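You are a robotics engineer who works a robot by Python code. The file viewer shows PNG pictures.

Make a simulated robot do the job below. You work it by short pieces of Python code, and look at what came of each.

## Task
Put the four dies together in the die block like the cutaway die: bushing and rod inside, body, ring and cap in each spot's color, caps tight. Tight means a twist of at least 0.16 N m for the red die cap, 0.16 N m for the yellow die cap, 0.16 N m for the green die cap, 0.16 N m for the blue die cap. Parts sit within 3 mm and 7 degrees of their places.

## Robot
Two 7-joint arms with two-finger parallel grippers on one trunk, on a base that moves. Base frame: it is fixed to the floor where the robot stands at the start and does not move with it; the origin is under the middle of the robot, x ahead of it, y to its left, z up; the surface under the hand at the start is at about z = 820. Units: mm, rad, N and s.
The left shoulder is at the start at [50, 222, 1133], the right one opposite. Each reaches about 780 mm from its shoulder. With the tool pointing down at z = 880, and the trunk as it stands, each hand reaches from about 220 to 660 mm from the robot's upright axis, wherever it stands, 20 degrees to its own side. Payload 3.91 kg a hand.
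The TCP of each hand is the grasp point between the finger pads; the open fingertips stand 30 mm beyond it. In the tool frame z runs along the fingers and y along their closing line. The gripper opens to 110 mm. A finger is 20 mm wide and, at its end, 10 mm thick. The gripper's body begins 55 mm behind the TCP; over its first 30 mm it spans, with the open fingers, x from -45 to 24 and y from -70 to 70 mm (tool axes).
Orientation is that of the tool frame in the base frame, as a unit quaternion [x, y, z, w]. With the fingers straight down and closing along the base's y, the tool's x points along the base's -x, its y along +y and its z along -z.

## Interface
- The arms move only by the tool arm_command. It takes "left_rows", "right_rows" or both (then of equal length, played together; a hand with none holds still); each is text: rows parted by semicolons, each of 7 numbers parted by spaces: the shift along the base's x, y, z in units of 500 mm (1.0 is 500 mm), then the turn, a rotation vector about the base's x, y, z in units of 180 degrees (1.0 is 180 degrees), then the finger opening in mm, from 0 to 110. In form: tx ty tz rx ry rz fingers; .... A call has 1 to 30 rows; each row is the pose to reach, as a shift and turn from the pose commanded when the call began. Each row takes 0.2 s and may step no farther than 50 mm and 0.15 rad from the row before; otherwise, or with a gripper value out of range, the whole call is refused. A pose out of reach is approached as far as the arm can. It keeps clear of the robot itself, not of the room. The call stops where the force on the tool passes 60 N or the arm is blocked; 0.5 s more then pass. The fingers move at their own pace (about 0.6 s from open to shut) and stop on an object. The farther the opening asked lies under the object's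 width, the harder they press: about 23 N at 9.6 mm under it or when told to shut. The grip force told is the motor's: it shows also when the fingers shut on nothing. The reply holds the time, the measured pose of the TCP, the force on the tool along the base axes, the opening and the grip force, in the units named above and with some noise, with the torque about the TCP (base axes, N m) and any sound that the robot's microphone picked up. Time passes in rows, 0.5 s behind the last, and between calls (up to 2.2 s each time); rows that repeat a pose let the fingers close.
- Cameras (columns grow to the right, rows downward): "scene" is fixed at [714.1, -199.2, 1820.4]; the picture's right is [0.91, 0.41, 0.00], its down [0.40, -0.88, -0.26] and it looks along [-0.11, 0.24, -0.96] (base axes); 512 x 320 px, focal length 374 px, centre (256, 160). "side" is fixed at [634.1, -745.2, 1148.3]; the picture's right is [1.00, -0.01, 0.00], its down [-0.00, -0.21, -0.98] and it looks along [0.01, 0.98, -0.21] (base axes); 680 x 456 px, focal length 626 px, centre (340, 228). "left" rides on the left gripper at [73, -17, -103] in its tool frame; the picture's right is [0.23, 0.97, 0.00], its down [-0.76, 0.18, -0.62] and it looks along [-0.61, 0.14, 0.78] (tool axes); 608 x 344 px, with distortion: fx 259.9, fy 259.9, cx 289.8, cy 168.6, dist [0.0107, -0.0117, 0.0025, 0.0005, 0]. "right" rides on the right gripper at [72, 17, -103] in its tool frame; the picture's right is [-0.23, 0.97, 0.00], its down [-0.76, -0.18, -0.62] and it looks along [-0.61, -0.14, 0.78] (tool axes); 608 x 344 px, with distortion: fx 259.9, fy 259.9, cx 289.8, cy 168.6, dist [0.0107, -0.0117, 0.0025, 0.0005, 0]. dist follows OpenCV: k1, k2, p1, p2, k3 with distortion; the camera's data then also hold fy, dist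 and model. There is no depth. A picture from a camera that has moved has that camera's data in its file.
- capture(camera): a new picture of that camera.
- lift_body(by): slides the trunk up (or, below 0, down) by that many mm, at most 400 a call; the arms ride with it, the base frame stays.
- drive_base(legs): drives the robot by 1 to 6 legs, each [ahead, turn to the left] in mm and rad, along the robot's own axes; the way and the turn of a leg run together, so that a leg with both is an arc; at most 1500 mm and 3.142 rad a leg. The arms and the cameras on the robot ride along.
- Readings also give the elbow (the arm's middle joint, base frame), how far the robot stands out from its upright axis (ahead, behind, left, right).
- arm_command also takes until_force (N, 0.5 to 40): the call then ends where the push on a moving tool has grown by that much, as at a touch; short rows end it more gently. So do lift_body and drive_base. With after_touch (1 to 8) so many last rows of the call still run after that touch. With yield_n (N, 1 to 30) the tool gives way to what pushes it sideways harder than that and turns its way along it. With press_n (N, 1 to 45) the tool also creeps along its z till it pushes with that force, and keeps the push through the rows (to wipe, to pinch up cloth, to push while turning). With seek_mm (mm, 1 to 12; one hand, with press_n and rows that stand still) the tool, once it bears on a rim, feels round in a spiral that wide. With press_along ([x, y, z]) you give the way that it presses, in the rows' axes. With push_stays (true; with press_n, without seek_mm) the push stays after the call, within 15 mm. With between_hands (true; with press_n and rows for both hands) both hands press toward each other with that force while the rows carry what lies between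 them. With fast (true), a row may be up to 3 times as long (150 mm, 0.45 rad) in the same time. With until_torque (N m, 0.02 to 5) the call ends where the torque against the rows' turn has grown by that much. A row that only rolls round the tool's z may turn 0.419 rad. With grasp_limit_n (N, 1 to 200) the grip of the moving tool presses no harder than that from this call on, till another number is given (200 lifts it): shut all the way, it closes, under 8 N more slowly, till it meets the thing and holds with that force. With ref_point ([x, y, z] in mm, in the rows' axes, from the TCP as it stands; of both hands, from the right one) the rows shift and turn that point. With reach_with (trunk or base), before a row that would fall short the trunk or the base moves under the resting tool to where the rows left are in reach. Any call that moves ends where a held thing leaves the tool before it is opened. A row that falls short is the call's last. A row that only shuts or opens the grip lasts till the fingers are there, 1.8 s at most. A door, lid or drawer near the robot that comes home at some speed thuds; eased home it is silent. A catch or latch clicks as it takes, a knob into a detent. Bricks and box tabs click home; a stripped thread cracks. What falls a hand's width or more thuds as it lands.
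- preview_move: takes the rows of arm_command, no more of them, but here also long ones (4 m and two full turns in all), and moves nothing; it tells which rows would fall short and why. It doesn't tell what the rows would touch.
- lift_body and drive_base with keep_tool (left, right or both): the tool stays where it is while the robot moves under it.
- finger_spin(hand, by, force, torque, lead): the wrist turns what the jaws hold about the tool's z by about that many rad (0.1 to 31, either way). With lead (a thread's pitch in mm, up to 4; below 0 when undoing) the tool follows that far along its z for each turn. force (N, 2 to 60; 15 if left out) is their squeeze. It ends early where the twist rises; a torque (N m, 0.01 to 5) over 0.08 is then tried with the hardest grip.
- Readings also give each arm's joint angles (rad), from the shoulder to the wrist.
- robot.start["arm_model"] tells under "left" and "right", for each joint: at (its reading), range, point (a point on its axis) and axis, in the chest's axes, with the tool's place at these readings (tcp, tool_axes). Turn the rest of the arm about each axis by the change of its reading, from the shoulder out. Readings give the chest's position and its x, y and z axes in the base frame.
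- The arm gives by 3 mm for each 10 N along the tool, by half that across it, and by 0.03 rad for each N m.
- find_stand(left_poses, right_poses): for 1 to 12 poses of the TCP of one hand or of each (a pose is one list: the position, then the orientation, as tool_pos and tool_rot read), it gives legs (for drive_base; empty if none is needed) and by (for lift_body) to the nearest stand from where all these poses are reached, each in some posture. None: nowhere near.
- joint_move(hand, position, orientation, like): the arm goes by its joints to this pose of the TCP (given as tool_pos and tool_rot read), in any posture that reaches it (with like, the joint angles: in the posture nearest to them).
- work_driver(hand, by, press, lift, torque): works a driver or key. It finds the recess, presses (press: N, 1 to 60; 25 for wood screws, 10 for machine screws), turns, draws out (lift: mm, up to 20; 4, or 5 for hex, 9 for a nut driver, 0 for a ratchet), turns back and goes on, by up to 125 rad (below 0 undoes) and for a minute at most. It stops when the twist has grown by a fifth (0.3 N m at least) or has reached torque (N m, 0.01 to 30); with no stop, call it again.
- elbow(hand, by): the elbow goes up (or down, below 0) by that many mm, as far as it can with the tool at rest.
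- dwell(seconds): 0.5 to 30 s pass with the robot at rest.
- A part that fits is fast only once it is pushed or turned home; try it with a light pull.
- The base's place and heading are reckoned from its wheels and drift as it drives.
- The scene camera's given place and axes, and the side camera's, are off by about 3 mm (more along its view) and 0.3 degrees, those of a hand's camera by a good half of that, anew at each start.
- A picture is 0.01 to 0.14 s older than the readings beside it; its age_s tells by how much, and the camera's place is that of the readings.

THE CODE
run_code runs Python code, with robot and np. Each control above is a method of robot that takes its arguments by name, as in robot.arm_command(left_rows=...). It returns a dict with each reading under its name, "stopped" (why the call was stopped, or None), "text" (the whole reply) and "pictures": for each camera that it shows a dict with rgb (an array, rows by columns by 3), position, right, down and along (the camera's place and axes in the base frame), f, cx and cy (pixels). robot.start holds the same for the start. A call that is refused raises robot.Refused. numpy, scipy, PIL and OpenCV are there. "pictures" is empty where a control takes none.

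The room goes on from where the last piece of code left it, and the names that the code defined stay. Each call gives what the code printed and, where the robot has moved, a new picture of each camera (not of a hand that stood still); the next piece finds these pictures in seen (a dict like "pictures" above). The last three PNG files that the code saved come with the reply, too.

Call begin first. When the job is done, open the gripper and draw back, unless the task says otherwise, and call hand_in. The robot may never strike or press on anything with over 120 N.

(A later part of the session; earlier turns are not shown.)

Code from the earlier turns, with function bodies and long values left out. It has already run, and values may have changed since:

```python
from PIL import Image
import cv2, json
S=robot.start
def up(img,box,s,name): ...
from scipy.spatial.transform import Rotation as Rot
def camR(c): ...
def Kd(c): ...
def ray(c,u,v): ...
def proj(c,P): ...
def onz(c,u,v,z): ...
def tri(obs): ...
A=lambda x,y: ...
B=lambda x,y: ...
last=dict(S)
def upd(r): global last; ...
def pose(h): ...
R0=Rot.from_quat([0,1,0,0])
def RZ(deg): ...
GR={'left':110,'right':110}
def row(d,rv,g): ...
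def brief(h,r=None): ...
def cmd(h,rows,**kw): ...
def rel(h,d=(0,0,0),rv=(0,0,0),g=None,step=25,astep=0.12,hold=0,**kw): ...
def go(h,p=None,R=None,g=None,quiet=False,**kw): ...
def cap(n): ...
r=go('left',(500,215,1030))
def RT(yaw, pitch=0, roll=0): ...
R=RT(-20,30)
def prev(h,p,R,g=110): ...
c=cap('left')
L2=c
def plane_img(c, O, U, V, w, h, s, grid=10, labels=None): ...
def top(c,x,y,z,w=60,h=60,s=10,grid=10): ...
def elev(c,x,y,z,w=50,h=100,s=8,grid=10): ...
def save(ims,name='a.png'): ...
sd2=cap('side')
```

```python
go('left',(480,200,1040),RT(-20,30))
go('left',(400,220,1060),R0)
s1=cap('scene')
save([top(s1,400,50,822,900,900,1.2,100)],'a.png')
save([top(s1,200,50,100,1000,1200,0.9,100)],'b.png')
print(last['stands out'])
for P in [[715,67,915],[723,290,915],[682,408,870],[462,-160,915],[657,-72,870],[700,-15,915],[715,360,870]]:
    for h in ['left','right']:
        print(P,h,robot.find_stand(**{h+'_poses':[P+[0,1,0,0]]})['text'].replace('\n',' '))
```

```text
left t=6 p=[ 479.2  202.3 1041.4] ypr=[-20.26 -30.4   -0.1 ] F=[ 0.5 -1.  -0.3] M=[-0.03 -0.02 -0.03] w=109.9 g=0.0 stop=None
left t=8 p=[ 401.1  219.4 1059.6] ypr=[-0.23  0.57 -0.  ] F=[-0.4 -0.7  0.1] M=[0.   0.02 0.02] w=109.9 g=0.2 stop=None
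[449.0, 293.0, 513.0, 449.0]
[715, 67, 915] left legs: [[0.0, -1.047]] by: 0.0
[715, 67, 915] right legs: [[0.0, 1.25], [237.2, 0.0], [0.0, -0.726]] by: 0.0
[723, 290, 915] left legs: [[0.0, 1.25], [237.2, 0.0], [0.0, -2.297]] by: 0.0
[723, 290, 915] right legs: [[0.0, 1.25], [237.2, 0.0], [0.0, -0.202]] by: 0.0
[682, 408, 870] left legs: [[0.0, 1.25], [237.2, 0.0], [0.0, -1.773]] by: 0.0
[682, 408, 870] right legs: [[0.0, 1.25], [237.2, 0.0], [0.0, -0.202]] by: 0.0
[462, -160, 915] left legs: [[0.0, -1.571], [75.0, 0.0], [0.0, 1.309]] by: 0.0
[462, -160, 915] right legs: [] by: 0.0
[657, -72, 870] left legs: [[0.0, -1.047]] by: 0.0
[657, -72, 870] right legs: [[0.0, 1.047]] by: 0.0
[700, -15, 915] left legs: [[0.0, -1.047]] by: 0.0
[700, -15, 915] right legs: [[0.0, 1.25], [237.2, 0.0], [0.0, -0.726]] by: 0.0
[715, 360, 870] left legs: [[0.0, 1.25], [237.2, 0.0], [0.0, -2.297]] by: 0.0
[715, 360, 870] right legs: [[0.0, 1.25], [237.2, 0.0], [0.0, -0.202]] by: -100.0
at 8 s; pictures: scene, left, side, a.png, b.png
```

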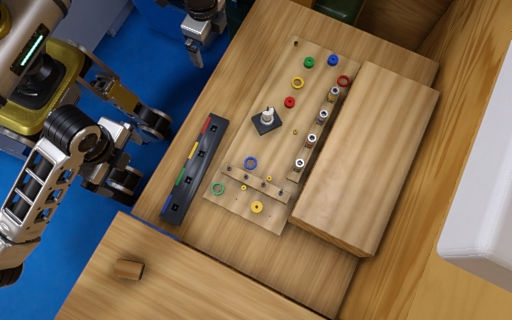

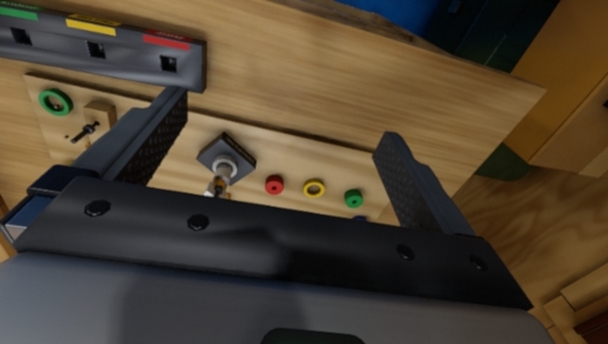

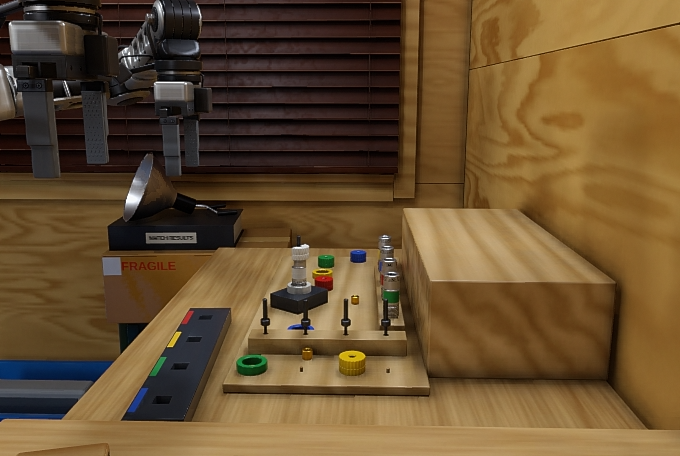

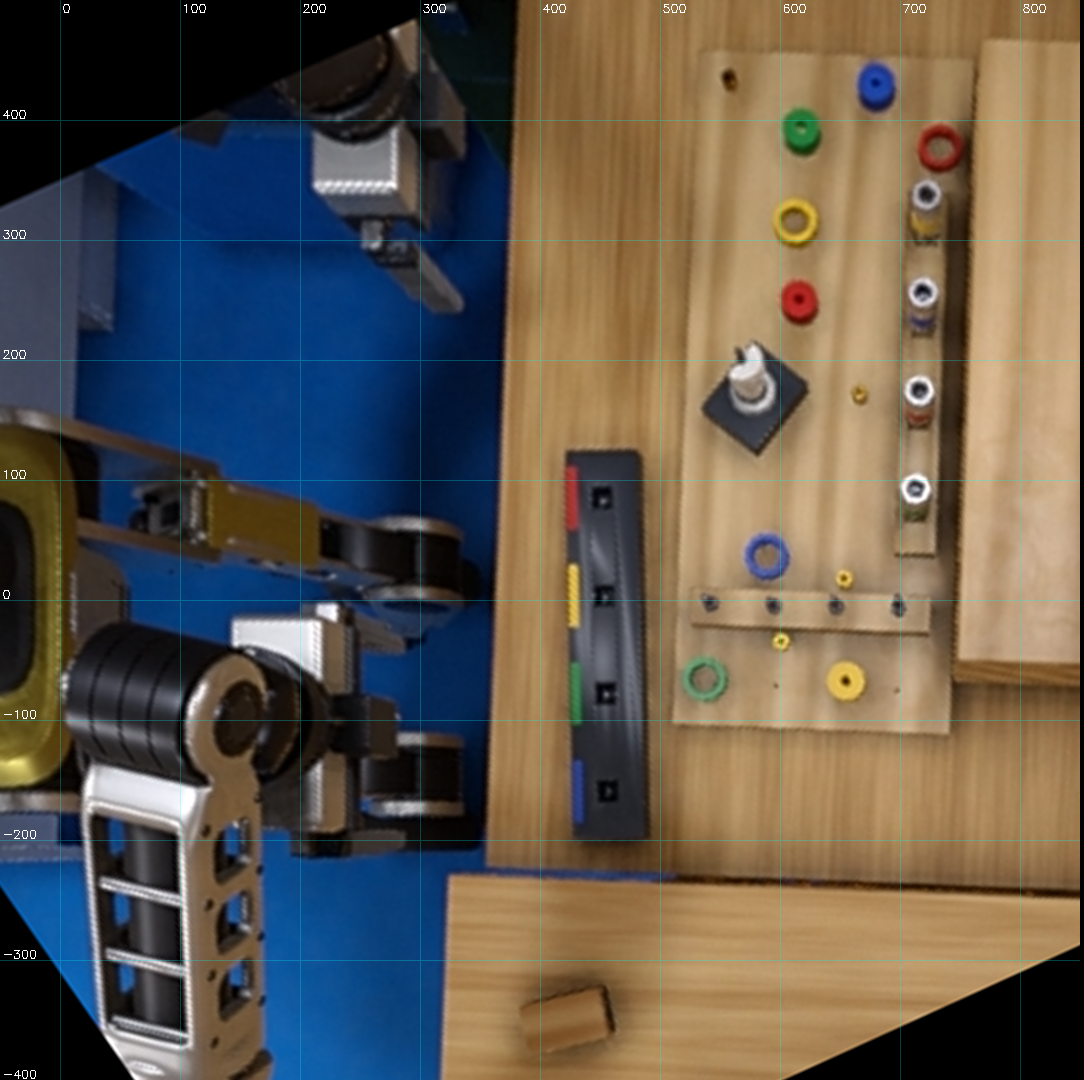

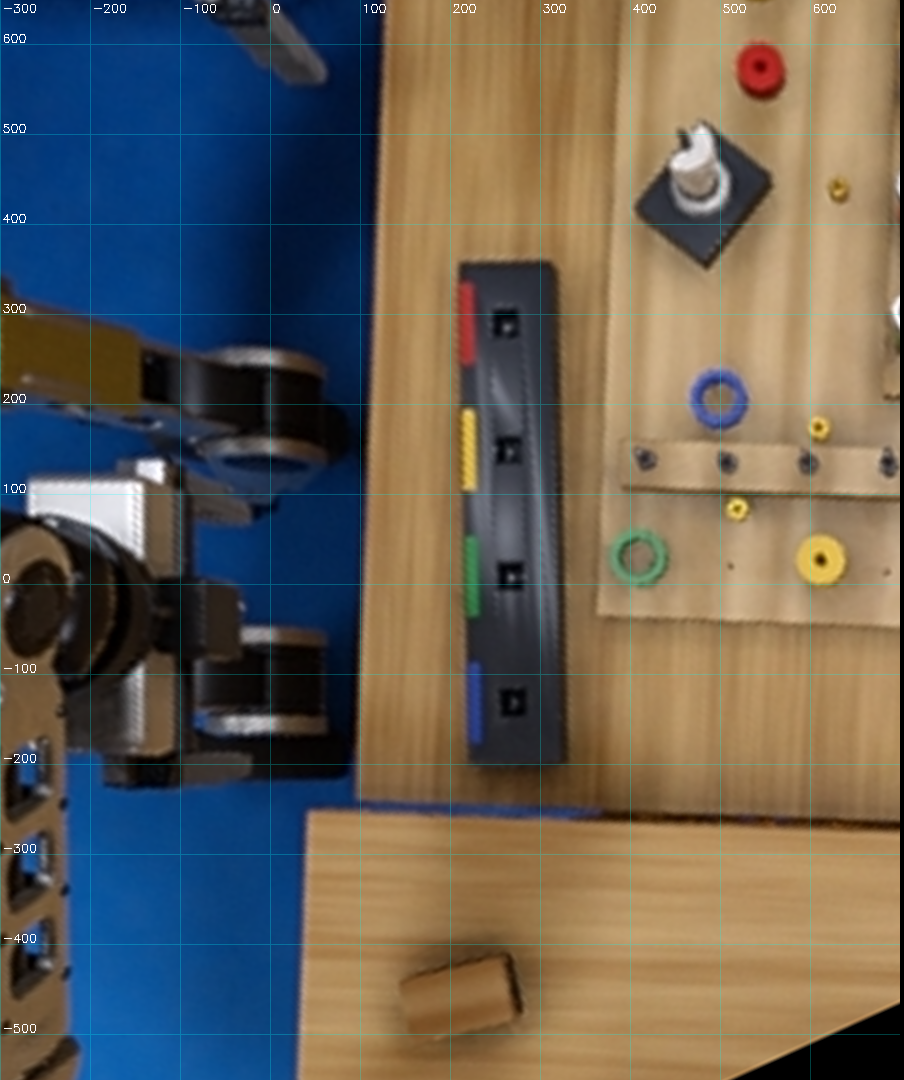

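```python
from scipy.optimize import least_squares
AM=S['arm_model']
def fk(h,q):
    m=AM[h];Rr=np.eye(3);t=np.zeros(3);pts=[]
    for i in range(7):
        a=np.array(m['axis'][i]);a=a/np.linalg.norm(a);p=np.array(m['point'][i])
        pts.append(Rr@p+t)
        Ri=Rot.from_rotvec(a*(q[i]-m['at'][i])).as_matrix()
        t=t+Rr@(p-Ri@p);Rr=Rr@Ri
    return Rr@np.array(m['tcp'])+t,Rr@np.array(m['tool_axes']).T,pts
def ik(h,P,Rm,q0):
    lo,hi=np.array(AM[h]['range']).T
    def f(q):
        p,R,_=fk(h,q)
        return np.r_[p-P,200*Rot.from_matrix(R@Rm.T).as_rotvec(),0.3*(q-q0)]
    r=least_squares(f,np.clip(q0,lo+.03,hi-.03),bounds=(lo+.02,hi-.02),max_nfev=60)
    return r.x,np.linalg.norm(r.fun[:6])
q0=np.array(AM['left']['at'])
T=[[715,67,915],[723,290,915],[723,290,1000],[682,408,870],[733,362,870],[560,420,870],[462,-160,880],[462,-160,1000],[459,78,880],[459,78,1000],[657,-72,870],[700,-15,915],[542,-70,870]]
for bx,by,hd in [(150,0,0),(120,0,-20),(130,30,-25)]:
    print(bx,by,hd)
    Rb=Rot.from_euler('z',hd,degrees=True).as_matrix()
    for P in T:
        Pl=Rb.T@(np.array(P)-[bx,by,1160])
        q,e=ik('left',Pl,Rb.T@RZ(30).as_matrix(),q0)
        print(P,q,round(e,1))
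```

```text
150 0 0
[715, 67, 915] [ 1.43  0.17 -1.51  0.94 -1.7   1.52 -1.85] 0.0
[723, 290, 915] [ 1.42  0.63 -1.48  1.02 -1.68  1.51 -2.23] 0.0
[723, 290, 1000] [ 1.57  0.64 -1.44  1.04 -1.64  1.68 -2.22] 0.0
[682, 408, 870] [ 1.32  0.88 -1.48  1.06 -1.66  1.4  -2.44] 0.0
[733, 362, 870] [ 1.35  0.62 -1.49  0.75 -1.66  1.41 -2.49] 0.0
[560, 420, 870] [ 1.29  1.3  -1.56  1.67 -1.67  1.32 -2.24] 0.0
[462, -160, 880] [ 1.25 -0.25 -1.58  1.41 -1.89  1.59 -0.96] 0.0
[462, -160, 1000] [ 1.64 -0.26 -1.53  1.45 -1.51  1.6  -0.91] 0.0
[459, 78, 880] [ 1.41  0.56 -1.74  2.17 -1.83  1.44 -0.98] 0.0
[459, 78, 1000] [ 1.54  0.56 -1.42  2.21 -1.51  1.69 -0.97] 0.0
[657, -72, 870] [ 1.35 -0.16 -1.56  0.82 -1.76  1.46 -1.63] 0.0
[700, -15, 915] [ 1.44 -0.05 -1.52  0.79 -1.7   1.52 -1.78] 0.0
[542, -70, 870] [ 1.3   0.04 -1.59  1.47 -1.83  1.52 -1.17] 0.0
120 0 -20
[715, 67, 915] [ 1.39  0.72 -1.46  1.29 -1.7   1.53 -1.7 ] 0.0
[723, 290, 915] [ 1.37  1.18 -1.47  1.28 -1.62  1.47 -2.16] 0.0
[723, 290, 1000] [ 1.54  1.18 -1.42  1.3  -1.62  1.68 -2.16] 0.0
[682, 408, 870] [ 1.29  1.4  -1.57  1.24 -1.53  1.29 -2.43] 0.0
[733, 362, 870] [ 1.28  1.18 -1.49  1.04 -1.57  1.35 -2.41] 0.0
[560, 420, 870] [ 1.42  1.8  -1.79  1.76 -1.61  1.21 -2.3 ] 0.0
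[462, -160, 880] [ 1.26  0.17 -1.52  1.66 -1.88  1.59 -0.78] 0.0
[462, -160, 1000] [ 1.55  0.17 -1.45  1.71 -1.58  1.69 -0.73] 0.0
[459, 78, 880] [ 1.14  1.02 -1.49  2.36 -1.93  1.53 -0.93] 0.0
[459, 78, 1000] [ 1.54  1.03 -1.41  2.41 -1.48  1.68 -0.88] 0.0
[657, -72, 870] [ 1.32  0.39 -1.49  1.23 -1.79  1.48 -1.43] 0.0
[700, -15, 915] [ 1.4   0.52 -1.47  1.21 -1.71  1.54 -1.58] 0.0
[542, -70, 870] [ 1.3   0.49 -1.56  1.73 -1.83  1.5  -1.02] 0.0
130 30 -25
[715, 67, 915] [ 1.38  0.81 -1.45  1.41 -1.7   1.53 -1.59] 0.0
[723, 290, 915] [ 1.37  1.32 -1.51  1.46 -1.6   1.44 -2.04] 0.0
[723, 290, 1000] [ 1.53  1.33 -1.42  1.47 -1.59  1.68 -2.04] 0.0
[682, 408, 870] [ 1.33  1.56 -1.67  1.43 -1.53  1.24 -2.32] 0.0
[733, 362, 870] [ 1.28  1.35 -1.55  1.25 -1.55  1.3  -2.28] 0.0
[560, 420, 870] [ 1.47  1.95 -1.85  1.9  -1.66  1.21 -2.22] 0.0
[462, -160, 880] [ 1.32  0.17 -1.59  1.65 -1.82  1.53 -0.7 ] 0.0
[462, -160, 1000] [ 1.55  0.17 -1.45  1.69 -1.58  1.69 -0.66] 0.0
[459, 78, 880] [ 1.11  1.   -1.48  2.41 -1.96  1.55 -0.79] 0.0
[459, 78, 1000] [ 1.55  1.01 -1.41  2.46 -1.47  1.67 -0.73] 0.0
[657, -72, 870] [ 1.31  0.45 -1.48  1.3  -1.79  1.48 -1.33] 0.0
[700, -15, 915] [ 1.39  0.59 -1.46  1.31 -1.72  1.54 -1.47] 0.0
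[542, -70, 870] [ 1.29  0.51 -1.56  1.76 -1.83  1.5  -0.92] 0.0
at 8 s; pictures: none, as the robot has not moved
```

```python
prev('right',(280,-400,1100),RZ(-30))
go('right',(280,-400,1100),RZ(-30))
go('left',(400,220,1070),RZ(20))
r=upd(robot.drive_base(legs=[[140,0],[0,-0.2]]));print(r['text'])
```

```text
right hand would fall short: row 1 (row 1: joint 6 at its end (1 is at the shoulder); short by 30.0 mm and 0.052 rad; another posture of the arm reaches the last pose; with reach_with the robot looks for a place from which the rows are in reach)
right t=11 p=[ 287.9 -379.8 1102.4] ypr=[-27.66  -0.03  -0.11] F=[-1.  -0.7  1. ] M=[ 0.01 -0.05 -0.01] w=110.0 g=0.0 stop=None
left t=12 p=[ 400.2  220.2 1070.1] ypr=[20.39  0.19  0.27] F=[ 0.  -0.9 -0.9] M=[-0.01 -0.02  0.  ] w=109.9 g=0.1 stop=None
time: 16.4
left_tool_pos: [476.6, 218.6, 1071.3]
left_tool_rot: [-0.176, 0.984, 0.001, 0.0]
left_ft_force: [-0.5, 0.3, 0.6]
left_moment: [0.03, 0.02, -0.03]
left_gripper_width: 109.9
left_grasp_force: 0.0
left_joint angles: [1.698, 0.922, -1.353, 1.929, -1.381, 1.845, -1.745]
left_elbow: [319.9, 446.3, 1182.5]
right_tool_pos: [365.0, -382.6, 1101.1]
right_tool_rot: [0.24, 0.971, -0.001, 0.0]
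right_ft_force: [0.7, -0.8, -0.3]
right_moment: [0.03, 0.03, 0.0]
right_gripper_width: 110.0
right_grasp_force: 0.0
right_joint angles: [1.969, 1.559, -1.436, 2.133, -1.265, 2.012, -2.018]
right_elbow: [146.6, -520.9, 1163.2]
trunk travel left (down, up): [-394.0, 89.0]
robot x, y, heading: [83.0, 1.0, -0.003]
stands out: [447.0, 293.0, 513.0, 581.0]
chest position: [77.7, -0.4, 1151.2]
chest axes: [[1.0, -0.0018, 0.0], [0.0018, 1.0, 0.0], [0.0, 0.0, 1.0]]
stops so far: 1
stopped in leg 1: the robot was blocked (the scanner: something stands in the base's way); the commanded pose is now the measured one
at 16 s; pictures: scene, right, left, side
```

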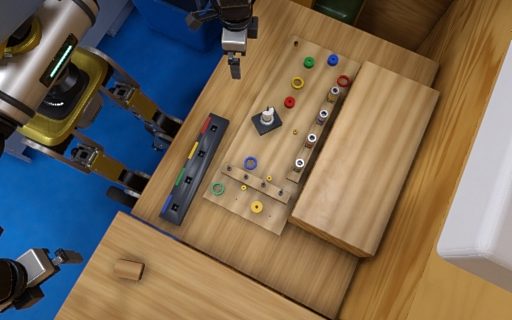

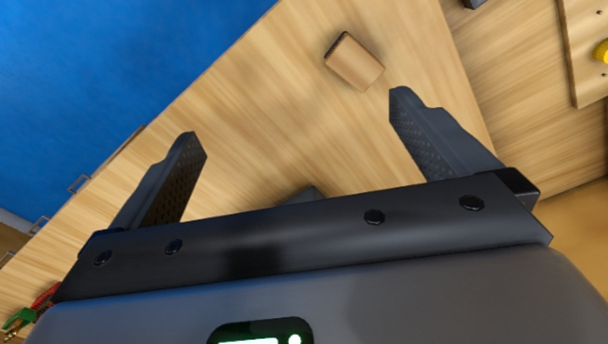

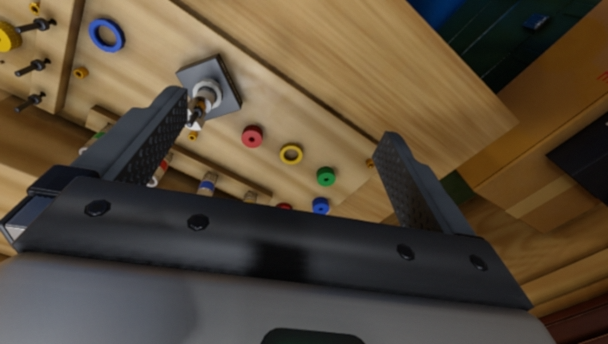

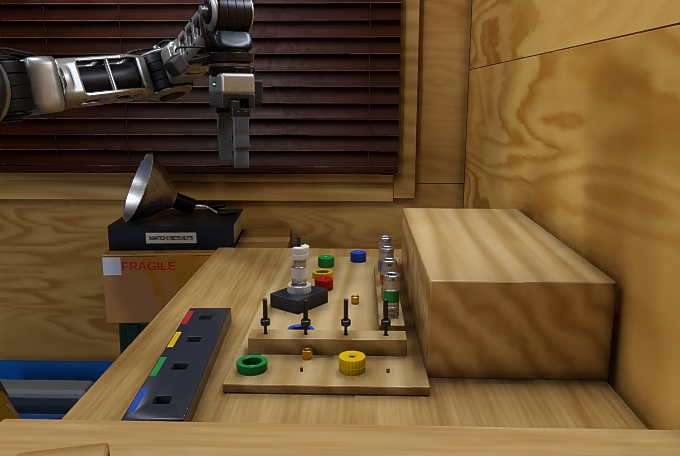

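```python
r=upd(robot.drive_base(legs=[[0,-0.5]]));print(r['text'])
for P in T:
    p0,Rc=pose('left')
    r=robot.preview_move(left_rows=row(np.array(P)-p0,(RZ(10)*Rc.inv()).as_rotvec(),110)); print(P,r['text'])
```

```text
time: 18.5
left_tool_pos: [532.9, -2.9, 1071.4]
left_tool_rot: [0.078, 0.997, 0.002, -0.001]
left_ft_force: [-0.3, 0.2, 0.5]
left_moment: [0.0, -0.01, 0.03]
left_gripper_width: 109.9
left_grasp_force: 0.0
left_joint angles: [1.698, 0.922, -1.353, 1.929, -1.381, 1.845, -1.747]
left_elbow: [505.7, 271.9, 1182.8]
right_tool_pos: [143.8, -473.4, 1101.1]
right_tool_rot: [0.474, 0.881, -0.002, 0.0]
right_ft_force: [-0.2, 0.9, -0.3]
right_moment: [-0.01, 0.03, -0.02]
right_gripper_width: 110.0
right_grasp_force: 0.0
right_joint angles: [1.969, 1.56, -1.436, 2.133, -1.264, 2.012, -2.018]
right_elbow: [-114.8, -486.8, 1162.1]
trunk travel left (down, up): [-394.0, 89.0]
robot x, y, heading: [76.3, 2.1, -0.509]
stands out: [447.0, 293.0, 514.0, 581.0]
chest position: [77.7, -0.4, 1151.2]
chest axes: [[0.8735, -0.4868, 0.0], [0.4868, 0.8735, 0.0001], [-0.0001, 0.0, 1.0]]
stops so far: 1
[715, 67, 915] every row is in reach
[723, 290, 915] every row is in reach
[723, 290, 1000] every row is in reach
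[682, 408, 870] every row is in reach
[733, 362, 870] every row is in reach
[560, 420, 870] every row is in reach
[462, -160, 880] every row is in reach
[462, -160, 1000] every row is in reach
[459, 78, 880] every row is in reach
[459, 78, 1000] every row is in reach
[657, -72, 870] every row is in reach
[700, -15, 915] every row is in reach
[542, -70, 870] every row is in reach
at 19 s; pictures: scene, right, left, side
```

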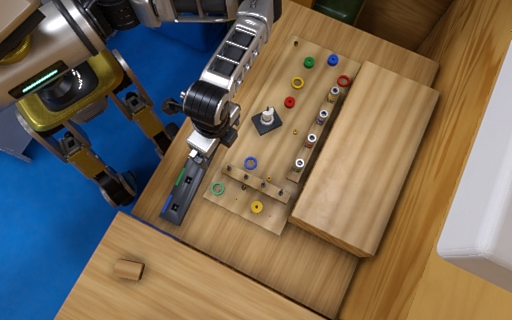

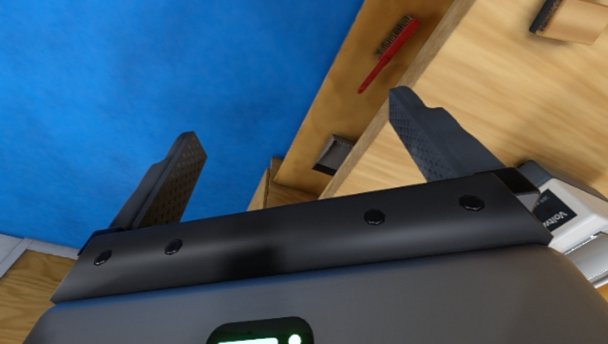

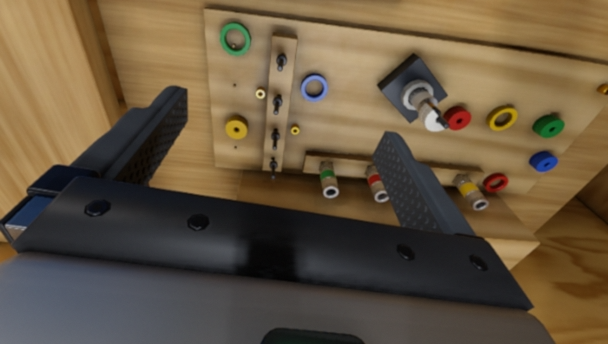

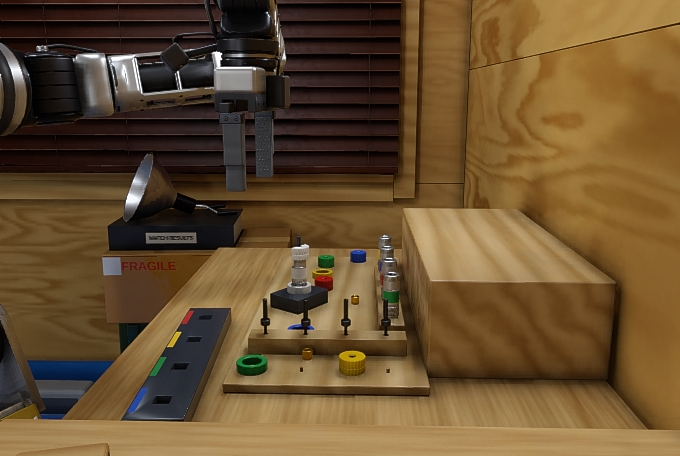

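```python
def shot(n='left'):
    r=robot.capture(camera=n); upd(r); c=dict(r['pictures'][n])
    c['tp']=np.array(last['left_tool_pos'],float);c['tq']=np.array(last['left_tool_rot'],float);c['w']=last['left_gripper_width']
    return c
go('left',(600,-40,1000),RZ(0))
go('left',(600,-40,960),RZ(0))
r=robot.capture(camera='left');print(r['text'],r.keys())
for i in range(5):
    c=shot();print(c['tp'],c['tq'],c['position'],np.array2string(c['along'],precision=4),np.array2string(c['right'],precision=4))
V=[c]
for yaw,p in [(-50,(600,-40,960)),(50,(600,-40,960)),(100,(600,-30,960)),(150,(600,-30,960)),(190,(600,-30,960))]:
    go('left',p,RZ(yaw),hold=2); V.append(shot())
Image.fromarray(np.vstack([np.hstack([V[i]['rgb'][:260],V[i+1]['rgb'][:260]]) for i in (0,2,4)])).save('a.png')
```

```text
left t=20 p=[600.2 -39.2 999.6] ypr=[ 0.   -0.23 -0.11] F=[ 0.1  0.6 -0.6] M=[-0.01 -0.02  0.  ] w=109.9 g=0.1 stop=None
left t=21 p=[600.1 -41.2 960.2] ypr=[ 0.11 -0.    0.34] F=[-1.4  0.5 -0.4] M=[ 0.   -0.04 -0.01] w=109.9 g=0.1 stop=None
taken dict_keys(['stopped', 'text', 'taken', 'pictures'])
[600.1 -41.2 960.2] [-0.  1.  0.  0.] [ 526.4  -58.4 1062.9] [ 0.607   0.1454 -0.7813] [-0.226   0.9741  0.0057]
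[600.1 -41.2 960.2] [-0.  1.  0.  0.] [ 526.4  -58.4 1062.9] [ 0.607   0.1454 -0.7813] [-0.226   0.9741  0.0057]
[600.1 -41.2 960.2] [-0.  1.  0.  0.] [ 526.4  -58.4 1062.9] [ 0.607   0.1454 -0.7813] [-0.226   0.9741  0.0057]
[600.1 -41.2 960.2] [-0.  1.  0.  0.] [ 526.4  -58.4 1062.9] [ 0.607   0.1454 -0.7813] [-0.226   0.9741  0.0057]
[600.1 -41.2 960.2] [-0.  1.  0.  0.] [ 526.4  -58.4 1062.9] [ 0.607   0.1454 -0.7813] [-0.226   0.9741  0.0057]
left t=23 p=[599.8 -41.3 958.5] ypr=[-49.9    0.36  -0.04] F=[0.1 0.4 0.6] M=[ 0.   -0.02 -0.01] w=109.9 g=0.0 stop=None
left t=26 p=[599.5 -38.5 960.7] ypr=[50.16 -0.26 -0.25] F=[ 0.2 -0.3  1.1] M=[-0.01 -0.01 -0.02] w=109.9 g=0.0 stop=None
left t=28 p=[600.7 -30.8 963. ] ypr=[99.82  0.24  0.1 ] F=[-0.3 -0.1  0.6] M=[-0.04  0.   -0.01] w=109.9 g=0.1 stop=None
left t=30 p=[600.4 -29.5 957.4] ypr=[149.87  -0.08   0.14] F=[ 0.6 -0.5  0.5] M=[ 0.04 -0.02  0.01] w=109.9 g=0.0 stop=None
left t=32 p=[599.2 -30.  961.6] ypr=[-169.67   -0.09   -0.24] F=[ 0.5 -0.3  0.5] M=[-0.01  0.01 -0.02] w=109.9 g=0.2 stop=None
at 32 s; pictures: scene, left, side, a.png
```

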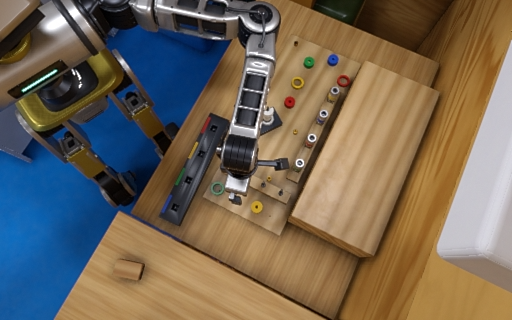

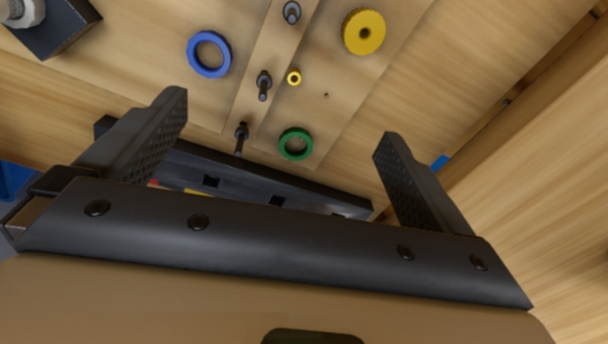

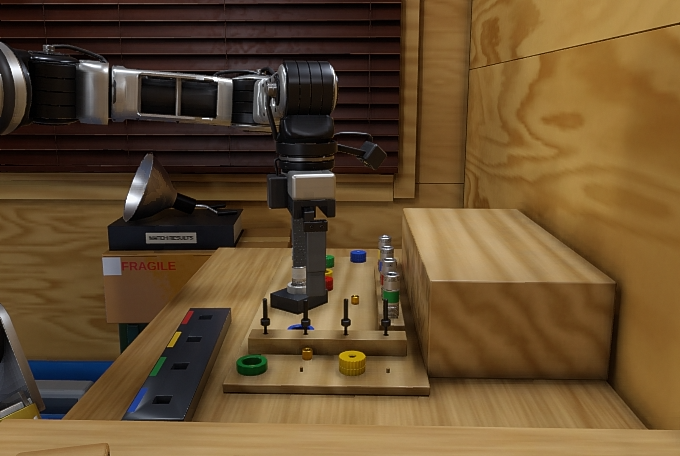

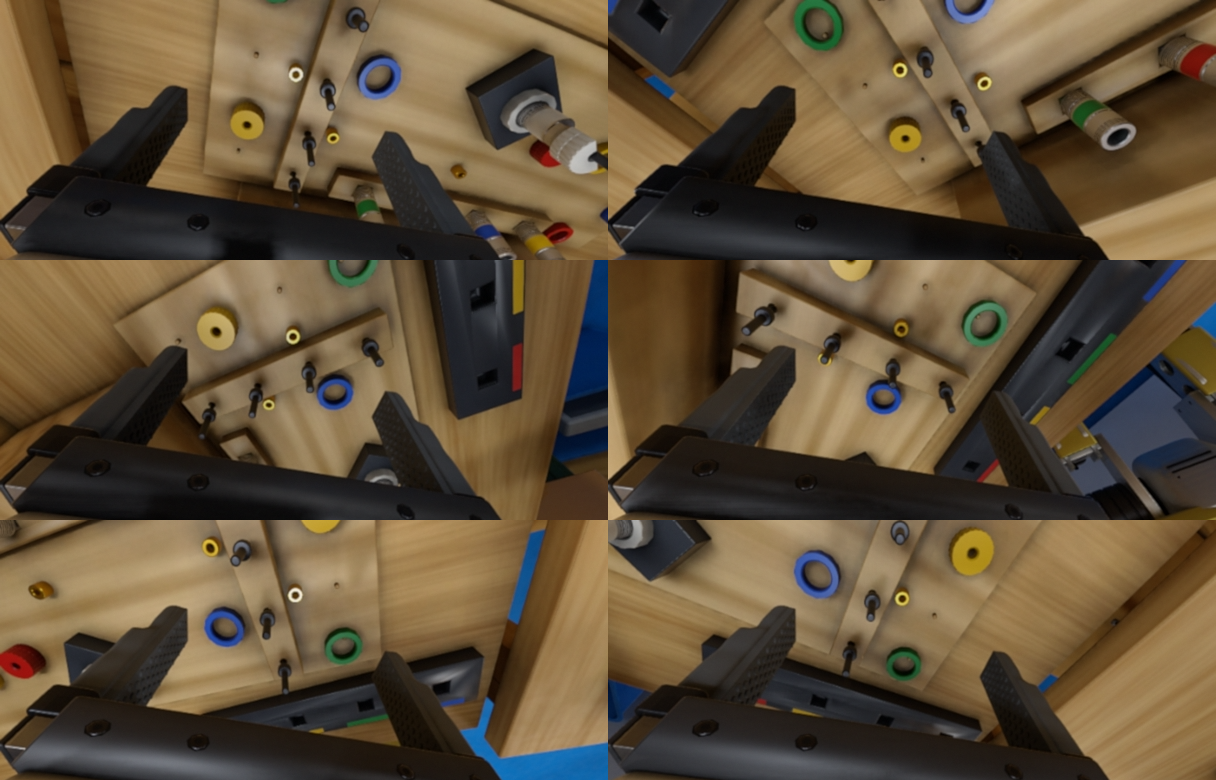

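```python
for v in V: print(v['tp'],v['position'], v['tp']+Rot.from_quat(v['tq']).apply([73,-17,-103]))
for i in range(4):
    upd(robot.dwell(seconds=0.5));brief('left');c=shot();print('   ',c['position'],last['chest position'])
for d in [(0,0,-1),(0,0,-1),(0,0,1),(0,0,1),(1,0,0),(-1,0,0),(0,1,0),(0,-1,0)]:
    rel('left',d);brief('left');print('   ',d,last['chest position'])
```

```text
[600.1 -41.2 960.2] [ 526.4  -58.4 1062.9] [ 527.13  -58.96 1063.1 ]
[599.8 -41.3 958.5] [ 541.     4.7 1063.7] [ 540.25    3.14 1061.97]
[599.5 -38.5 960.7] [ 566.1 -105.8 1064.2] [ 565.14 -105.52 1063.44]
[600.7 -30.8 963. ] [ 629.4  -97.8 1064.9] [ 630.01  -99.38 1066.27]
[600.4 -29.5 957.4] [ 670.4  -51.7 1061.6] [ 672.32  -51.29 1060.25]
[599.2 -30.  961.6] [ 667.2   -1.3 1065.1] [ 668.21   -0.58 1064.55]
left t=33 p=[599.2 -30.1 961.6] ypr=[-169.9     0.03   -0.34] F=[-1.  -0.4 -0.2] M=[-0.01 -0.01 -0.02] w=109.9 g=0.1 stop=None
    [ 667.3   -1.5 1065. ] [77.0, 0.4, 1153.4]
left t=33 p=[599.2 -30.1 961.7] ypr=[-169.9     0.03   -0.34] F=[0.6 0.2 0.1] M=[-0.01  0.01  0.02] w=109.9 g=0.0 stop=None
    [ 667.3   -1.6 1065.1] [77.0, 0.4, 1153.4]
left t=34 p=[599.2 -30.1 961.7] ypr=[-169.9     0.03   -0.34] F=[-0.3 -1.1 -0.2] M=[0.01 0.   0.  ] w=109.9 g=0.1 stop=None
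    [ 667.3   -1.6 1065.1] [77.0, 0.4, 1153.4]
left t=34 p=[599.2 -30.1 961.6] ypr=[-169.9     0.03   -0.34] F=[0.1 0.2 0. ] M=[-0.01 -0.03 -0.03] w=109.9 g=0.0 stop=None
    [ 667.3   -1.6 1065.1] [77.0, 0.4, 1153.4]
left t=35 p=[598.8 -28.9 960.1] ypr=[-169.9     0.03   -0.34] F=[-0.2 -0.7  0.8] M=[-0.01  0.    0.02] w=109.9 g=0.0 stop=None
    (0, 0, -1) [77.0, 0.4, 1153.4]
left t=35 p=[600.  -29.6 957.2] ypr=[-169.9     0.03   -0.34] F=[ 0.2  0.3 -0.9] M=[0.03 0.03 0.01] w=109.9 g=0.0 stop=None
    (0, 0, -1) [77.0, 0.4, 1153.4]
left t=36 p=[600.7 -30.7 960. ] ypr=[-169.9     0.03   -0.34] F=[ 0.  -0.6  1. ] M=[ 0.03 -0.02 -0.01] w=109.9 g=0.1 stop=None
    (0, 0, 1) [77.0, 0.4, 1153.4]
left t=36 p=[598.7 -30.2 959.9] ypr=[-169.9     0.03   -0.34] F=[-0.6 -0.7  0.4] M=[ 0.   -0.01  0.03] w=109.9 g=0.0 stop=None
    (0, 0, 1) [77.0, 0.4, 1153.4]
left t=36 p=[600.3 -29.2 960.4] ypr=[-169.9     0.03   -0.34] F=[ 0.  -0.7  0.4] M=[-0.04  0.   -0.02] w=109.9 g=0.1 stop=None
    (1, 0, 0) [77.0, 0.4, 1153.4]
left t=37 p=[599.4 -29.9 960.5] ypr=[-169.9     0.03   -0.34] F=[ 0.2 -0.7  0. ] M=[-0.02  0.01 -0.02] w=109.9 g=0.0 stop=None
    (-1, 0, 0) [77.0, 0.4, 1153.4]
left t=37 p=[599.3 -28.6 960. ] ypr=[-169.9     0.14   -0.33] F=[-0.2 -0.6 -0.2] M=[-0.01 -0.02 -0.03] w=109.9 g=0.1 stop=None
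    (0, 1, 0) [77.0, 0.4, 1153.4]
left t=38 p=[600.1 -30.2 960.8] ypr=[-169.9     0.03   -0.34] F=[0.2 1.  0.6] M=[-0.04  0.01  0.02] w=109.9 g=0.0 stop=None
    (0, -1, 0) [77.0, 0.4, 1153.4]
at 38 s; pictures: scene, side
```

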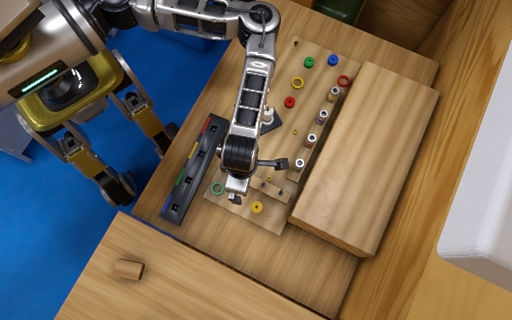

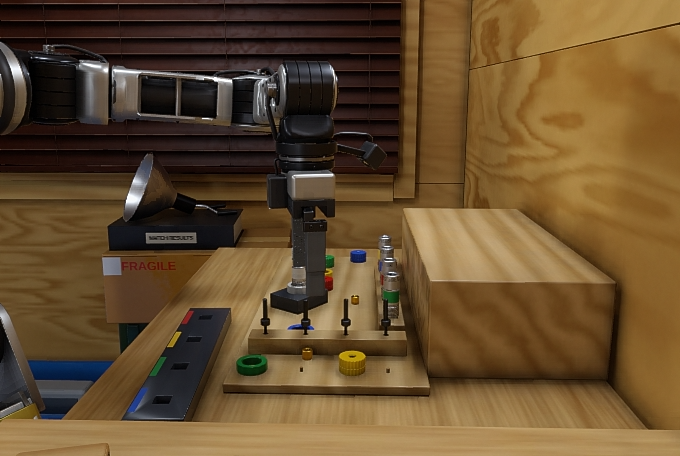

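```python
for d in [(0,0,0),(0,0,0),(0,0,-1),(0,0,-1),(0,0,1),(0,0,1),(1,0,0),(-1,0,0),(0,1,0),(0,-1,0),(0,0,0)]:
    r=rel('left',d);c0=r['pictures'].get('left');c=shot()
    print(d,c['tp'],c0['position'] if c0 else None,c['position'],np.array(c['position'])-c['tp'],np.array2string(c['along'],precision=4),last['left_joint angles'])
```

```text
(0, 0, 0) [600.2 -30.2 960.9] None [ 667.2   -1.5 1065.1] [ 67.   28.7 104.2] [-0.5725 -0.2418 -0.7835] [1.447, 0.829, -1.408, 1.677, -1.648, 1.655, 1.525]
(0, 0, 0) [600.1 -30.3 961. ] None [ 667.2   -1.6 1065.2] [ 67.1  28.7 104.2] [-0.5724 -0.2418 -0.7835] [1.447, 0.827, -1.408, 1.679, -1.648, 1.655, 1.525]
(0, 0, -1) [599.1 -29.5 959. ] None [ 667.8   -1.3 1063.2] [ 68.7  28.2 104.2] [-0.5725 -0.2415 -0.7835] [1.445, 0.827, -1.41, 1.677, -1.649, 1.653, 1.525]
(0, 0, -1) [599.5 -30.  957.7] None [ 667.1   -1.6 1062.7] [ 67.6  28.4 105. ] [-0.5732 -0.2398 -0.7836] [1.442, 0.827, -1.41, 1.677, -1.651, 1.651, 1.525]
(0, 0, 1) [599.5 -29.7 958.5] None [ 667.3   -0.9 1064. ] [ 67.8  28.8 105.5] [-0.5725 -0.2419 -0.7834] [1.443, 0.827, -1.41, 1.677, -1.649, 1.653, 1.525]
(0, 0, 1) [598.8 -29.6 960.1] None [ 667.1   -0.7 1063.3] [ 68.3  28.9 103.2] [-0.5729 -0.2429 -0.7828] [1.445, 0.827, -1.408, 1.679, -1.648, 1.655, 1.525]
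(1, 0, 0) [598.8 -30.2 960.2] None [ 668.1   -0.4 1065.1] [ 69.3  29.8 104.9] [-0.5727 -0.2425 -0.7831] [1.445, 0.827, -1.408, 1.676, -1.648, 1.655, 1.522]
(-1, 0, 0) [598.4 -30.9 960. ] None [ 668.5   -1.2 1065.2] [ 70.1  29.7 105.2] [-0.5721 -0.2414 -0.7838] [1.447, 0.827, -1.408, 1.679, -1.648, 1.655, 1.525]
(0, 1, 0) [599.4 -29.6 961.1] None [ 665.9    0.1 1064.4] [ 66.5  29.7 103.3] [-0.5725 -0.2424 -0.7832] [1.445, 0.831, -1.408, 1.682, -1.648, 1.655, 1.525]
(0, -1, 0) [598.4 -30.6 959.7] None [ 666.4   -1.4 1064.8] [ 68.   29.2 105.1] [-0.573  -0.2421 -0.783 ] [1.445, 0.827, -1.408, 1.679, -1.648, 1.655, 1.525]
(0, 0, 0) [598.4 -30.7 959.8] None [ 666.4   -1.4 1064.9] [ 68.   29.3 105.1] [-0.5728 -0.2421 -0.7832] [1.445, 0.827, -1.408, 1.679, -1.648, 1.655, 1.525]
at 43 s; pictures: scene, side
```

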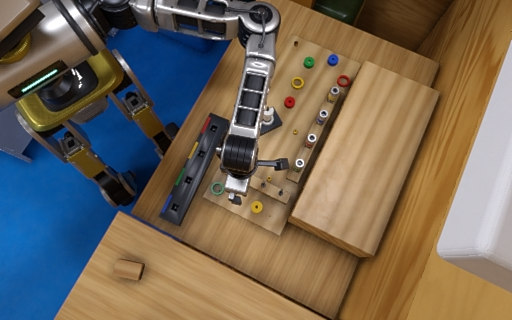

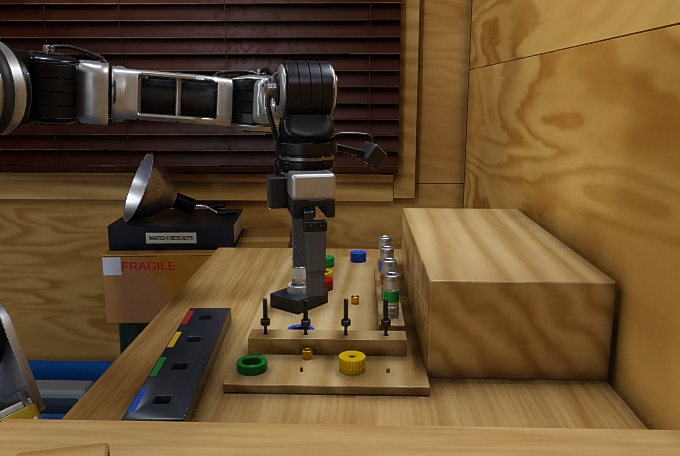

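```python
ST={'P':np.array([599.3,-30.1,960.4]),'R':pose('left')[1],'g':110,'log':[]}
def lcmd(poses,**kw):
    # poses: list of (P,R,g) absolute in tracked commanded frame
    rows=[row(P-ST['P'],(R*ST['R'].inv()).as_rotvec(),g) for P,R,g in poses]
    r=robot.arm_command(left_rows='; '.join(rows),**kw); upd(r)
    ST['g']=poses[-1][2]
    if r['stopped'] or 'commanded pose is now' in r['text'] or any(k in kw for k in('press_n','yield_n')):
        ST['P'],ST['R']=pose('left'); ST['log']=[]; ST['reset']=True
    else:
        ST['P'],ST['R']=np.array(poses[-1][0],float),poses[-1][1]; ST['reset']=False
        p,R=pose('left'); ST['log'].append((p-ST['P'],(R*ST['R'].inv()).as_rotvec()))
    return r
def mv(p=None,R=None,g=None,d=None,step=25,astep=0.12,hold=0,quiet=False,via=None,**kw):
    P0,Ra=ST['P'].copy(),ST['R']
    P1=P0+np.array(d,float) if d is not None else (P0 if p is None else np.array([P0[i] if p[i] is None else p[i] for i in range(3)],float))
    R1=Ra if R is None else R
    g=ST['g'] if g is None else g
    rv=(R1*Ra.inv()).as_rotvec() if via is None else np.array(via,float)
    n=max(1,int(np.ceil(max(np.linalg.norm(P1-P0)/step,np.linalg.norm(rv)/astep)-1e-9)))
    ps=[(P0+(P1-P0)*(i+1)/n,Rot.from_rotvec(rv*(i+1)/n)*Ra,g) for i in range(n)]
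    ps+=[ps[-1]]*hold
    m=24 if np.linalg.norm(rv)>2.8 else 30
    for i in range(0,len(ps),m):
        r=lcmd(ps[i:i+m],**kw)
        if r['stopped']: break
    if 'short' in r['text']: print(r['text'])
    if not quiet or r['stopped']: brief('left')
    return r
def shot(n='left'):
    r=robot.capture(camera=n); c=dict(r['pictures'][n])
    c['tp']=np.array(last['left_tool_pos'],float);c['tq']=np.array(last['left_tool_rot'],float);c['w']=last['left_gripper_width']
    c['CP']=ST['P'].copy();c['CR']=ST['R']
    return c
V=[]
for yaw,p,pit in [(190,(620,-30,950),0),(180,(560,-50,940),0),(140,(590,-50,945),0),(140,(620,-10,990),0),(100,(600,-50,945),0),(90,(600,10,950),0),(45,(610,-40,945),0),(45,(640,0,990),0),(0,(590,-50,945),0),(0,(640,-30,950),0),(0,(600,-40,1020),0),(-45,(620,-50,945),0),(-45,(580,-30,980),0),(0,(560,-40,960),20),(0,(680,-40,990),-15)]:
    mv(p,RT(yaw,pit),hold=1,quiet=True); c=shot();V.append(c)
    Rt=Rot.from_quat(c['tq'])
    print(yaw,p,ST['log'][-1][0],np.degrees(ST['log'][-1][1]),Rt.inv().apply(c['position']-ST['P']),last['chest position'])
```

```text
190 (620, -30, 950) [ 0.5 -0.4 -1.2] [-0.11 -0.01  0.1 ] [  72.3   -17.49 -103.75] [76.8, 0.4, 1153.4]
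180 (560, -50, 940) [-0.8 -0.3 -0.6] [-0.23  0.    0.11] [  70.93  -16.44 -103.47] [76.5, 0.1, 1152.4]
140 (590, -50, 945) [1.3 0.1 0. ] [ 0.15  0.07 -0.35] [  72.52  -16.69 -104.77] [76.5, 0.2, 1152.4]
140 (620, -10, 990) [-0.5  0.1  0.6] [ 0.04  0.11 -0.13] [  72.09  -16.27 -104.25] [76.5, 0.2, 1152.4]
100 (600, -50, 945) [-0.1  0.6  0.5] [-0.06 -0.25 -0.18] [  71.93  -16.84 -104.2 ] [78.1, -0.1, 1153.2]
90 (600, 10, 950) [ 0.6 -0.4  0.2] [ 0.24 -0.08  0.  ] [  71.26  -15.75 -103.48] [78.1, -0.3, 1153.2]
45 (610, -40, 945) [ 0.5  0.4 -0.1] [ 0.51 -0.04 -0.18] [  71.86  -17.23 -104.39] [78.1, -0.3, 1153.2]
45 (640, 0, 990) [-1.6  0.8  1.5] [0.32 0.13 0.03] [  73.59  -15.08 -104.15] [78.1, -0.2, 1153.2]
0 (590, -50, 945) [-1.3  0.4  0.8] [ 0.11 -0.23 -0.23] [  73.72  -16.39 -103.83] [76.6, -1.0, 1152.6]
0 (640, -30, 950) [ 1.   0.4 -0.8] [ 0.23 -0.11 -0.11] [  71.56  -15.53 -104.41] [76.7, -1.1, 1152.6]
0 (600, -40, 1020) [ 0.5 -0.4 -0.2] [ 0.23 -0.11 -0.11] [  73.46  -17.04 -102.82] [77.7, 0.1, 1150.9]
-45 (620, -50, 945) [-0.7 -0.8 -0.4] [0.19 0.17 0.23] [  73.08  -16.65 -103.48] [77.6, 0.2, 1154.1]
-45 (580, -30, 980) [-0.3  1.3  1.4] [-0.18 -0.42 -0.13] [  72.94  -17.04 -104.59] [77.6, 0.3, 1154.1]
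0 (560, -40, 960) [0.3 0.3 0.4] [ 0.11 -0.17  0.02] [  73.53  -15.52 -105.24] [77.4, 0.7, 1154.2]
0 (680, -40, 990) [ 0.1 -0.7 -0.8] [-0.    0.17 -0.  ] [  73.05  -16.3  -103.18] [77.2, 0.9, 1154.2]
at 64 s; pictures: scene, left, side
```

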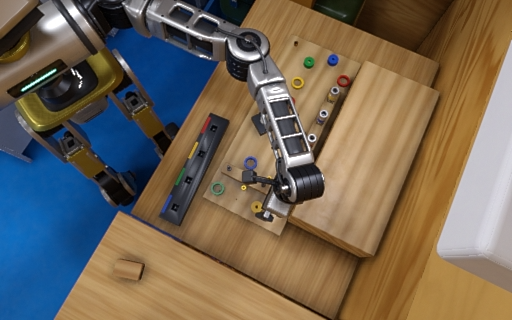

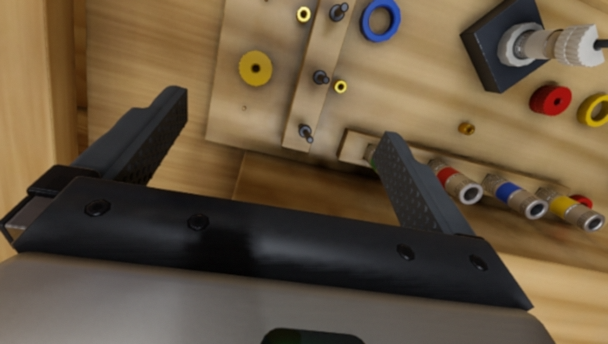

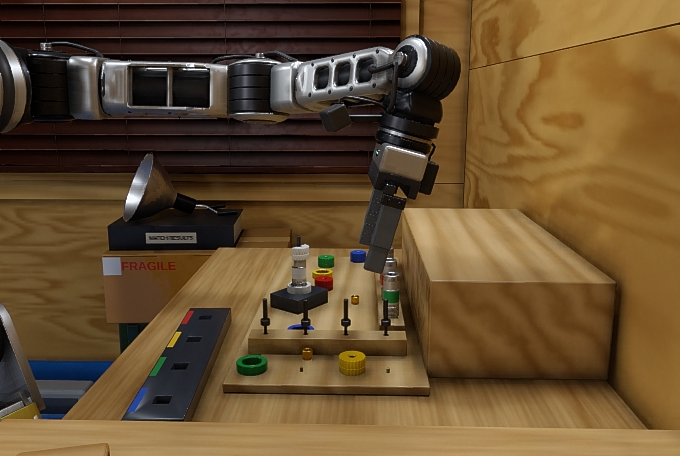

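```python
def sheet(rows,name='a.png'):
    Image.fromarray(np.vstack([np.hstack([np.pad(i,((0,2),(0,2),(0,0))) for i in r]) for r in rows])).save(name)
FE={'b1':(603.8,-38.4,848),'ycap':(657,-72,855),'gring':(542,-69.5,847),'bring':(590,30,847),'b2':(654,12,848)}
sheet([[top(c,*p,w=48,h=48,s=2,grid=0) for c in V] for p in FE.values()])
sheet([[top(V[i],*p,w=48,h=48,s=6,grid=10) for i in (0,2,4,8,11)] for p in list(FE.values())[:4]],'b.png')
```

```text
at 64 s; pictures: a.png, b.png
```

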